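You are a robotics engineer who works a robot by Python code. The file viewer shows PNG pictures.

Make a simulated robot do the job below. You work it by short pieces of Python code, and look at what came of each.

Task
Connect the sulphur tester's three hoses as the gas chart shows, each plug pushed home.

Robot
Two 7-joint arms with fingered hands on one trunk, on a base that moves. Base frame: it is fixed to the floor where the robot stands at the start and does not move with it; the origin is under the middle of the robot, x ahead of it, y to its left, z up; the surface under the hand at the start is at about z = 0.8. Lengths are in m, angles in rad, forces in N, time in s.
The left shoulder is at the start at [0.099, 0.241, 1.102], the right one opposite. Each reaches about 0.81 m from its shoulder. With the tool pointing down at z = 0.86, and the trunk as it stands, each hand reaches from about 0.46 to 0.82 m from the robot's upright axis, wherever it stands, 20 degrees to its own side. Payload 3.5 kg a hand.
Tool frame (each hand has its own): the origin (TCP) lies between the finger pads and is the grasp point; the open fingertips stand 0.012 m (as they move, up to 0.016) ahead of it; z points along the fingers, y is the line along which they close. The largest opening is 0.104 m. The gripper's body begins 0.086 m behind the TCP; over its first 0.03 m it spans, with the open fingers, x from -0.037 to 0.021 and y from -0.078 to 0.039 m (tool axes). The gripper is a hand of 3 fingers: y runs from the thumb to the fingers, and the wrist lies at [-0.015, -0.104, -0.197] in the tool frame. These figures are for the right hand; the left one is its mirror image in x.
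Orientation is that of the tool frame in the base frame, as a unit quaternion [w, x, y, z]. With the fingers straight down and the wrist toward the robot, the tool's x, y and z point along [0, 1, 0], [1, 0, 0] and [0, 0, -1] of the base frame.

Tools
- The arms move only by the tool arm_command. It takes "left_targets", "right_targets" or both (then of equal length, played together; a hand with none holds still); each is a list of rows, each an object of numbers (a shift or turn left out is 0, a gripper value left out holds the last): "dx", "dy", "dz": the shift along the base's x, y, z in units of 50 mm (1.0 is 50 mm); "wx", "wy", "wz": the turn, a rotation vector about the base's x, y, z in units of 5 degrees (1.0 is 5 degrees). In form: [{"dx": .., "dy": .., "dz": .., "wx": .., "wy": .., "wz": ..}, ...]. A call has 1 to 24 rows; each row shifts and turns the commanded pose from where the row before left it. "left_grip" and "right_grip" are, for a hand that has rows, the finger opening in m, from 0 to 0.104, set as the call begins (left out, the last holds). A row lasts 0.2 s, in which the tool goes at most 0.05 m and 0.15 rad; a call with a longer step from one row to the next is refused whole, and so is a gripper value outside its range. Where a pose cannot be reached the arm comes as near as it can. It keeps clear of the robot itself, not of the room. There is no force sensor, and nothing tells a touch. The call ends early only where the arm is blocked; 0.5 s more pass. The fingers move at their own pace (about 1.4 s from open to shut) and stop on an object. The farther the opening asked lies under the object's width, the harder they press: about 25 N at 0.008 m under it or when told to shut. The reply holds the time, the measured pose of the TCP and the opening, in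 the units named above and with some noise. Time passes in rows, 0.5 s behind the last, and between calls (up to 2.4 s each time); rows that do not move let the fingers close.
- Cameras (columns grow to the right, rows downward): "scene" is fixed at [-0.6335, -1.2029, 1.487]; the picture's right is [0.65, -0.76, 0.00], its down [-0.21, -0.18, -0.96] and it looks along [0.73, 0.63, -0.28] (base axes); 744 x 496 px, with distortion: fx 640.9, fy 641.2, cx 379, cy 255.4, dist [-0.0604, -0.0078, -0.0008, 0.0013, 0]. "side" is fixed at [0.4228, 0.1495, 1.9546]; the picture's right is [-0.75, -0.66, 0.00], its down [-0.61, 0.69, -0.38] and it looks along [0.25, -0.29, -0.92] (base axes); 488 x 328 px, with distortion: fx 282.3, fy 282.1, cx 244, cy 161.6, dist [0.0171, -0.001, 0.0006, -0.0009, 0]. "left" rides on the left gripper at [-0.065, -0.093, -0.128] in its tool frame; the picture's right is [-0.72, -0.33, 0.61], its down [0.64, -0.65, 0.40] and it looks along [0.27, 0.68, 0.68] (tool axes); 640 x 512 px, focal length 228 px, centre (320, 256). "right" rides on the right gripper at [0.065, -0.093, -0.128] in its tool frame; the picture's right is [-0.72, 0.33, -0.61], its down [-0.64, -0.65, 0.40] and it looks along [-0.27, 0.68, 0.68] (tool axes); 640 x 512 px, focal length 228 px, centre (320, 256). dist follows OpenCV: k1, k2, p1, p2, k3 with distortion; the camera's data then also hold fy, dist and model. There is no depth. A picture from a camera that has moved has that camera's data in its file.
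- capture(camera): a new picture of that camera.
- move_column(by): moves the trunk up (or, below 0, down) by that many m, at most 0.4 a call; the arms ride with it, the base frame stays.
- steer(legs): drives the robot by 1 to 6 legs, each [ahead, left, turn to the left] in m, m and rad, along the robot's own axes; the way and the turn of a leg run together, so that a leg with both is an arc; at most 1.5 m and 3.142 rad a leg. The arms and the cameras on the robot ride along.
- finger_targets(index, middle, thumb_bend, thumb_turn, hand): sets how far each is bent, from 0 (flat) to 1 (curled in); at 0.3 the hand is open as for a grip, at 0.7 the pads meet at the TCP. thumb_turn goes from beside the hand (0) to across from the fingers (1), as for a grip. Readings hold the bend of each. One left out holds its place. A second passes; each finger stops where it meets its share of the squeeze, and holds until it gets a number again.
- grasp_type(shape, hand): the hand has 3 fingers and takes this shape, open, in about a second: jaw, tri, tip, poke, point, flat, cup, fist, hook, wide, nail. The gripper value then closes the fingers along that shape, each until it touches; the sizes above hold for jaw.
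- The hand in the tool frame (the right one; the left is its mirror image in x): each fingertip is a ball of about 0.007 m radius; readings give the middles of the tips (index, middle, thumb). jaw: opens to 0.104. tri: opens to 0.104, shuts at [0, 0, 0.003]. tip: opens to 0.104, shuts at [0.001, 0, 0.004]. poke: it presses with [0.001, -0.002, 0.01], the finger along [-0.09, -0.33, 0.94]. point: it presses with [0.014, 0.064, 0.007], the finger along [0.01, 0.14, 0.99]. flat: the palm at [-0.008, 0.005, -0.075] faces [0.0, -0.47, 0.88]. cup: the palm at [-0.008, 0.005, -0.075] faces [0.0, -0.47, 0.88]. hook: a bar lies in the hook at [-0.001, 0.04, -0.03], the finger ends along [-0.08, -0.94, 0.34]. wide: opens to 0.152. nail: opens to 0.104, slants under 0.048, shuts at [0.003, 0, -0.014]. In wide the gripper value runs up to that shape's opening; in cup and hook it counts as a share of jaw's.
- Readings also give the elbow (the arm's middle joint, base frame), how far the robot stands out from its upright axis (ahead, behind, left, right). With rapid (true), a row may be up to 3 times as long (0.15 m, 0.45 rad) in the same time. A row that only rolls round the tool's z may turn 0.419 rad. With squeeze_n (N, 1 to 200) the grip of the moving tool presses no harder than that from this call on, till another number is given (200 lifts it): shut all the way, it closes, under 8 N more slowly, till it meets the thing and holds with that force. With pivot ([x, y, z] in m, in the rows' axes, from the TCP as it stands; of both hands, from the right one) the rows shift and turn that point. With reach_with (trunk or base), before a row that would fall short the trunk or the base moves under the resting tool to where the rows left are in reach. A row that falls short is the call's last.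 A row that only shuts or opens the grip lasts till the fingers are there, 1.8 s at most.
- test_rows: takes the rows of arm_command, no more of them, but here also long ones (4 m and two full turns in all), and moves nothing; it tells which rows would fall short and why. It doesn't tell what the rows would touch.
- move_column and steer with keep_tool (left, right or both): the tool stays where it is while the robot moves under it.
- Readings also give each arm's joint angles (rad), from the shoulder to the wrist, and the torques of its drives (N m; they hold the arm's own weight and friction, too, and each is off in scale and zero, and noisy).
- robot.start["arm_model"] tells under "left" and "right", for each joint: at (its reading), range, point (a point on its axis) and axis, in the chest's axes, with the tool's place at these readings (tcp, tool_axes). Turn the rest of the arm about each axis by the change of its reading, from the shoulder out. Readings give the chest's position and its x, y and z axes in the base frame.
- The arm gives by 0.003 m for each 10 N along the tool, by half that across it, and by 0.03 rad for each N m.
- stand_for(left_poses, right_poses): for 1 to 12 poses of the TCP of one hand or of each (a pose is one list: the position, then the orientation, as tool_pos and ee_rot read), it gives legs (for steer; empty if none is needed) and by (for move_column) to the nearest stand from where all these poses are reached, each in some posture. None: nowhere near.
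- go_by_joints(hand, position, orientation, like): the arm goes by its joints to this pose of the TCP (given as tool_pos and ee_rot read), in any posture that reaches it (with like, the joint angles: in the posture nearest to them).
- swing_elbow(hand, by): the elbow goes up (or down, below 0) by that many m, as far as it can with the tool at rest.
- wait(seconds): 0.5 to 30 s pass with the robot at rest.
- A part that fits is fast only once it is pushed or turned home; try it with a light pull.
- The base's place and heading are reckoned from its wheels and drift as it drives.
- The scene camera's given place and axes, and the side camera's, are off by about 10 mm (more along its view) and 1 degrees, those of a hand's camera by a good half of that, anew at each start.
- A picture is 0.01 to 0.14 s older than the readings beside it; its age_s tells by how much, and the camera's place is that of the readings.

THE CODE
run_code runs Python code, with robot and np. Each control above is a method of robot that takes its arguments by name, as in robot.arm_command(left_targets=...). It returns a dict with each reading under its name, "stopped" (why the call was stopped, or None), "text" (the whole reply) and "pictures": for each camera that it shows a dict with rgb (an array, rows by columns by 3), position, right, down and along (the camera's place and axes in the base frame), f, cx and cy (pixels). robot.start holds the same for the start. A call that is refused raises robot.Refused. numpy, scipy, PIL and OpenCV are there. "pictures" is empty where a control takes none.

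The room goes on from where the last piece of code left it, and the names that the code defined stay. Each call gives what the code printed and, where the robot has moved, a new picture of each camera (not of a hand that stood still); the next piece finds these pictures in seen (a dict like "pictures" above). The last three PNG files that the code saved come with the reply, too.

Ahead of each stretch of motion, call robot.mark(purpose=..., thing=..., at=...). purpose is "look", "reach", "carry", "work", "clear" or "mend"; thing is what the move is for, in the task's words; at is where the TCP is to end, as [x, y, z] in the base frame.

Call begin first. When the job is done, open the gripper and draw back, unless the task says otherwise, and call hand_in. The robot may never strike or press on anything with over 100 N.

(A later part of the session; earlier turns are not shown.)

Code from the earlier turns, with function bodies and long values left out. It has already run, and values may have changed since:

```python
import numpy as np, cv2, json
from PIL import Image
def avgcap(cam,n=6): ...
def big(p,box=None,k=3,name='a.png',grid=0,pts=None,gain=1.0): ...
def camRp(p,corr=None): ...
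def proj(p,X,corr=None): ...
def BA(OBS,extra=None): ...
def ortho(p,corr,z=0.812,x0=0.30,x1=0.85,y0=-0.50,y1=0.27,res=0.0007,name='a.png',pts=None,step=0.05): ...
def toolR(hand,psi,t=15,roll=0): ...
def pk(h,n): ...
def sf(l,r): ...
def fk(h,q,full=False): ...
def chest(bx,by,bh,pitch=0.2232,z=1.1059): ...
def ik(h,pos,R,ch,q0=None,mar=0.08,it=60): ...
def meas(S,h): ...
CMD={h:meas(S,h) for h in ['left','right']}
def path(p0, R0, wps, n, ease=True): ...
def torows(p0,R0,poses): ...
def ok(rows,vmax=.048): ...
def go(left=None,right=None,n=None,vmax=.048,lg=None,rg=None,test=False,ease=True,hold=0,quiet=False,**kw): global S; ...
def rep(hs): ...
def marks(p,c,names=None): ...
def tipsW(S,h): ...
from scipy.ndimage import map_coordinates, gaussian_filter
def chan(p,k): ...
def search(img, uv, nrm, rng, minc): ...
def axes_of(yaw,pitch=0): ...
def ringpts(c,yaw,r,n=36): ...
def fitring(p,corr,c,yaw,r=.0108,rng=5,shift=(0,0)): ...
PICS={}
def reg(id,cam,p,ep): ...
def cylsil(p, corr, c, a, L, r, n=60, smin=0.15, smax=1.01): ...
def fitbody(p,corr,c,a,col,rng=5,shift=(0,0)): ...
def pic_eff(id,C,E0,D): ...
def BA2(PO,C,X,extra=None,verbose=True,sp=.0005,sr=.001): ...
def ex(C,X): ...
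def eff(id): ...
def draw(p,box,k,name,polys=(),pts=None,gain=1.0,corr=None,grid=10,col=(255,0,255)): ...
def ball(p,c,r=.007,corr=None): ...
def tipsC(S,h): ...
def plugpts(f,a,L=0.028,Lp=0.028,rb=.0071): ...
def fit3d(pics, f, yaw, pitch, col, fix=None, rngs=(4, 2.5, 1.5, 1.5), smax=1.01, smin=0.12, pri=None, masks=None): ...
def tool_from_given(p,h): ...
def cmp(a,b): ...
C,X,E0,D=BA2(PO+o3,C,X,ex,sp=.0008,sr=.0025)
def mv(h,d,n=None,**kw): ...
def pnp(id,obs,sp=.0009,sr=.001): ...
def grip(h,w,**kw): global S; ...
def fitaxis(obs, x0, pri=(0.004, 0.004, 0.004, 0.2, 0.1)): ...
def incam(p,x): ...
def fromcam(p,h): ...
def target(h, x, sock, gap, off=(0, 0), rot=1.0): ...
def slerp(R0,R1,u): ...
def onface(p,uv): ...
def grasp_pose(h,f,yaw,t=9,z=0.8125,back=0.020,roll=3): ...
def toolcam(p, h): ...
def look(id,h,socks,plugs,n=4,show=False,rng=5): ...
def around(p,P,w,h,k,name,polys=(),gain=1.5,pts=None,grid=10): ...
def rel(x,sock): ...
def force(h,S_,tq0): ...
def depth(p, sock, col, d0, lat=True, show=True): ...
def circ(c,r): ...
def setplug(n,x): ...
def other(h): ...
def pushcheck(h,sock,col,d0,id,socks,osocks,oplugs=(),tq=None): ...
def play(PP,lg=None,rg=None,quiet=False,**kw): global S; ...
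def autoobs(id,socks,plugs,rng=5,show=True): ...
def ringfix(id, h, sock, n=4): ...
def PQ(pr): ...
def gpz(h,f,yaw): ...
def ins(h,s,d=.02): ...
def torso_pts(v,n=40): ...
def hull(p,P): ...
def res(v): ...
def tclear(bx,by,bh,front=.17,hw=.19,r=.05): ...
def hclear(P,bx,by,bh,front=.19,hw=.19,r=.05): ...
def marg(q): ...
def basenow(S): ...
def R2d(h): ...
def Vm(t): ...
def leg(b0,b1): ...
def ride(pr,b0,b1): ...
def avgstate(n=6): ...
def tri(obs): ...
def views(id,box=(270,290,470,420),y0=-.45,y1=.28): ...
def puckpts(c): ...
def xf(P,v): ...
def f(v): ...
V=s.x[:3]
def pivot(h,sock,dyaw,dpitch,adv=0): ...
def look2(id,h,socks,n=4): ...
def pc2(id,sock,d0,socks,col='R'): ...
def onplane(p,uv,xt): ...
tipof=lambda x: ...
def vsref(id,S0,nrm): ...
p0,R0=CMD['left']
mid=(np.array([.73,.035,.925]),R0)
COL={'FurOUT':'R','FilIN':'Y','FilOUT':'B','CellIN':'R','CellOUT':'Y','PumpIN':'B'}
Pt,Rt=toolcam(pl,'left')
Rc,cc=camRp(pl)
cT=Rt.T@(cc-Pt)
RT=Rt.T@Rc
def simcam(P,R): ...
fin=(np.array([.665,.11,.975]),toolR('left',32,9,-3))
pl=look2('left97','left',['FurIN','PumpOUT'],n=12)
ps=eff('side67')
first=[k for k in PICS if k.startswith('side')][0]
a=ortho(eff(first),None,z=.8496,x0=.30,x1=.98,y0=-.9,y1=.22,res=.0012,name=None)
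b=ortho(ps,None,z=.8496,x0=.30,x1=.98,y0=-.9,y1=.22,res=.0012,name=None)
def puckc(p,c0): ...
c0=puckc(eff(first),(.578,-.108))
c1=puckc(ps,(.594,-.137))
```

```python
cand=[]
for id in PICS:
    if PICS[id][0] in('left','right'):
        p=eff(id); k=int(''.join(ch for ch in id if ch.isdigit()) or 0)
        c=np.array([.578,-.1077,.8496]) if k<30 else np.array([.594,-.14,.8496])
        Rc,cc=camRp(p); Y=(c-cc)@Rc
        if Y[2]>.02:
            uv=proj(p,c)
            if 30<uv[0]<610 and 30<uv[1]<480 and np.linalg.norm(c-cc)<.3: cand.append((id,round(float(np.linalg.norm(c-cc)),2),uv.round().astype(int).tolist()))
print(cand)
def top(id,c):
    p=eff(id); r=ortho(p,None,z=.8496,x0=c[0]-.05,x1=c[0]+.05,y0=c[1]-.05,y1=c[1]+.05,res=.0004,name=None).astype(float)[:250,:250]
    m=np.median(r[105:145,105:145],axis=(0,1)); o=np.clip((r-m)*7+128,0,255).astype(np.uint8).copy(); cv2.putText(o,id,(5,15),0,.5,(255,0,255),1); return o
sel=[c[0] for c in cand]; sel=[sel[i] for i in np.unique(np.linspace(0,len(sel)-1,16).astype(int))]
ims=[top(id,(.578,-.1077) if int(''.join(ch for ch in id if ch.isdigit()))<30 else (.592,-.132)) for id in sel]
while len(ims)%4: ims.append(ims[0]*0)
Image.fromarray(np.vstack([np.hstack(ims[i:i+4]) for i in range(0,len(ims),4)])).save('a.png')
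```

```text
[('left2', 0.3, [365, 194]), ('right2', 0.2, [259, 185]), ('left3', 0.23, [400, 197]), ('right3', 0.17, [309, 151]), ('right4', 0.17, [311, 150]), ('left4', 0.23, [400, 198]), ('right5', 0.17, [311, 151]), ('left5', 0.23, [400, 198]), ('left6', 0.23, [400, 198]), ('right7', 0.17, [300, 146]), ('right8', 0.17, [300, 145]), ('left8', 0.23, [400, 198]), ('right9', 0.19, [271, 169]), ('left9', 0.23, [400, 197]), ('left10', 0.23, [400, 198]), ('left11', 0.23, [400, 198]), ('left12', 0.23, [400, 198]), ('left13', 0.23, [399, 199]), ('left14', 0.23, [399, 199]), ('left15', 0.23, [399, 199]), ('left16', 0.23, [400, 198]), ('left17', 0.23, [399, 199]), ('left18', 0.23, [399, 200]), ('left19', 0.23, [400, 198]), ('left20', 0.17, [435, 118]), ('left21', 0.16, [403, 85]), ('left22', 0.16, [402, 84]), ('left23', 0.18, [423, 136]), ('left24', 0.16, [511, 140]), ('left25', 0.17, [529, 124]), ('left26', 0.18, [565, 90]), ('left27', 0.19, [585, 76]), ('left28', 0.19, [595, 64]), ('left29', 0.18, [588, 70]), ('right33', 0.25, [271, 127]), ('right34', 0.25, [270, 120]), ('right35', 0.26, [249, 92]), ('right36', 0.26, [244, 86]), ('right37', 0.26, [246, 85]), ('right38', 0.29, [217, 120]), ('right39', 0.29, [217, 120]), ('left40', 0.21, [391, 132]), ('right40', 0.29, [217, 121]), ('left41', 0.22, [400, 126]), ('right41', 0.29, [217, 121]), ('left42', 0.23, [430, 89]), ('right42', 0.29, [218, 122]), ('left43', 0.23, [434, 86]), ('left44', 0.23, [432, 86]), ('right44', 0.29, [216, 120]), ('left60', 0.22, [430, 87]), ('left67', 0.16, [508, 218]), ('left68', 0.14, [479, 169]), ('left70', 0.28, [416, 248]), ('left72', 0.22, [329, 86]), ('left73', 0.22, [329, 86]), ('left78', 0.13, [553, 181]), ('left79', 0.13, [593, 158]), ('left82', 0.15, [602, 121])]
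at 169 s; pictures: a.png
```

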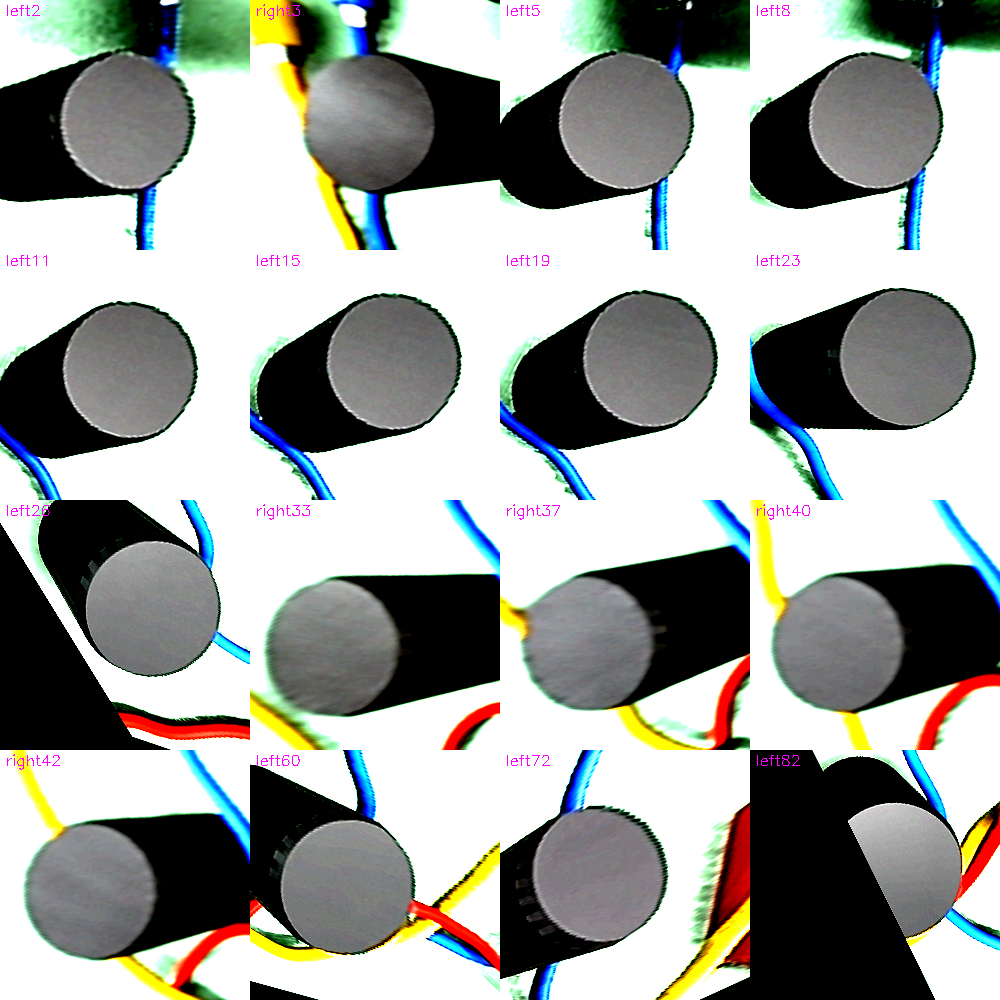

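Request:
hand_in()

```text
Handed in.
```

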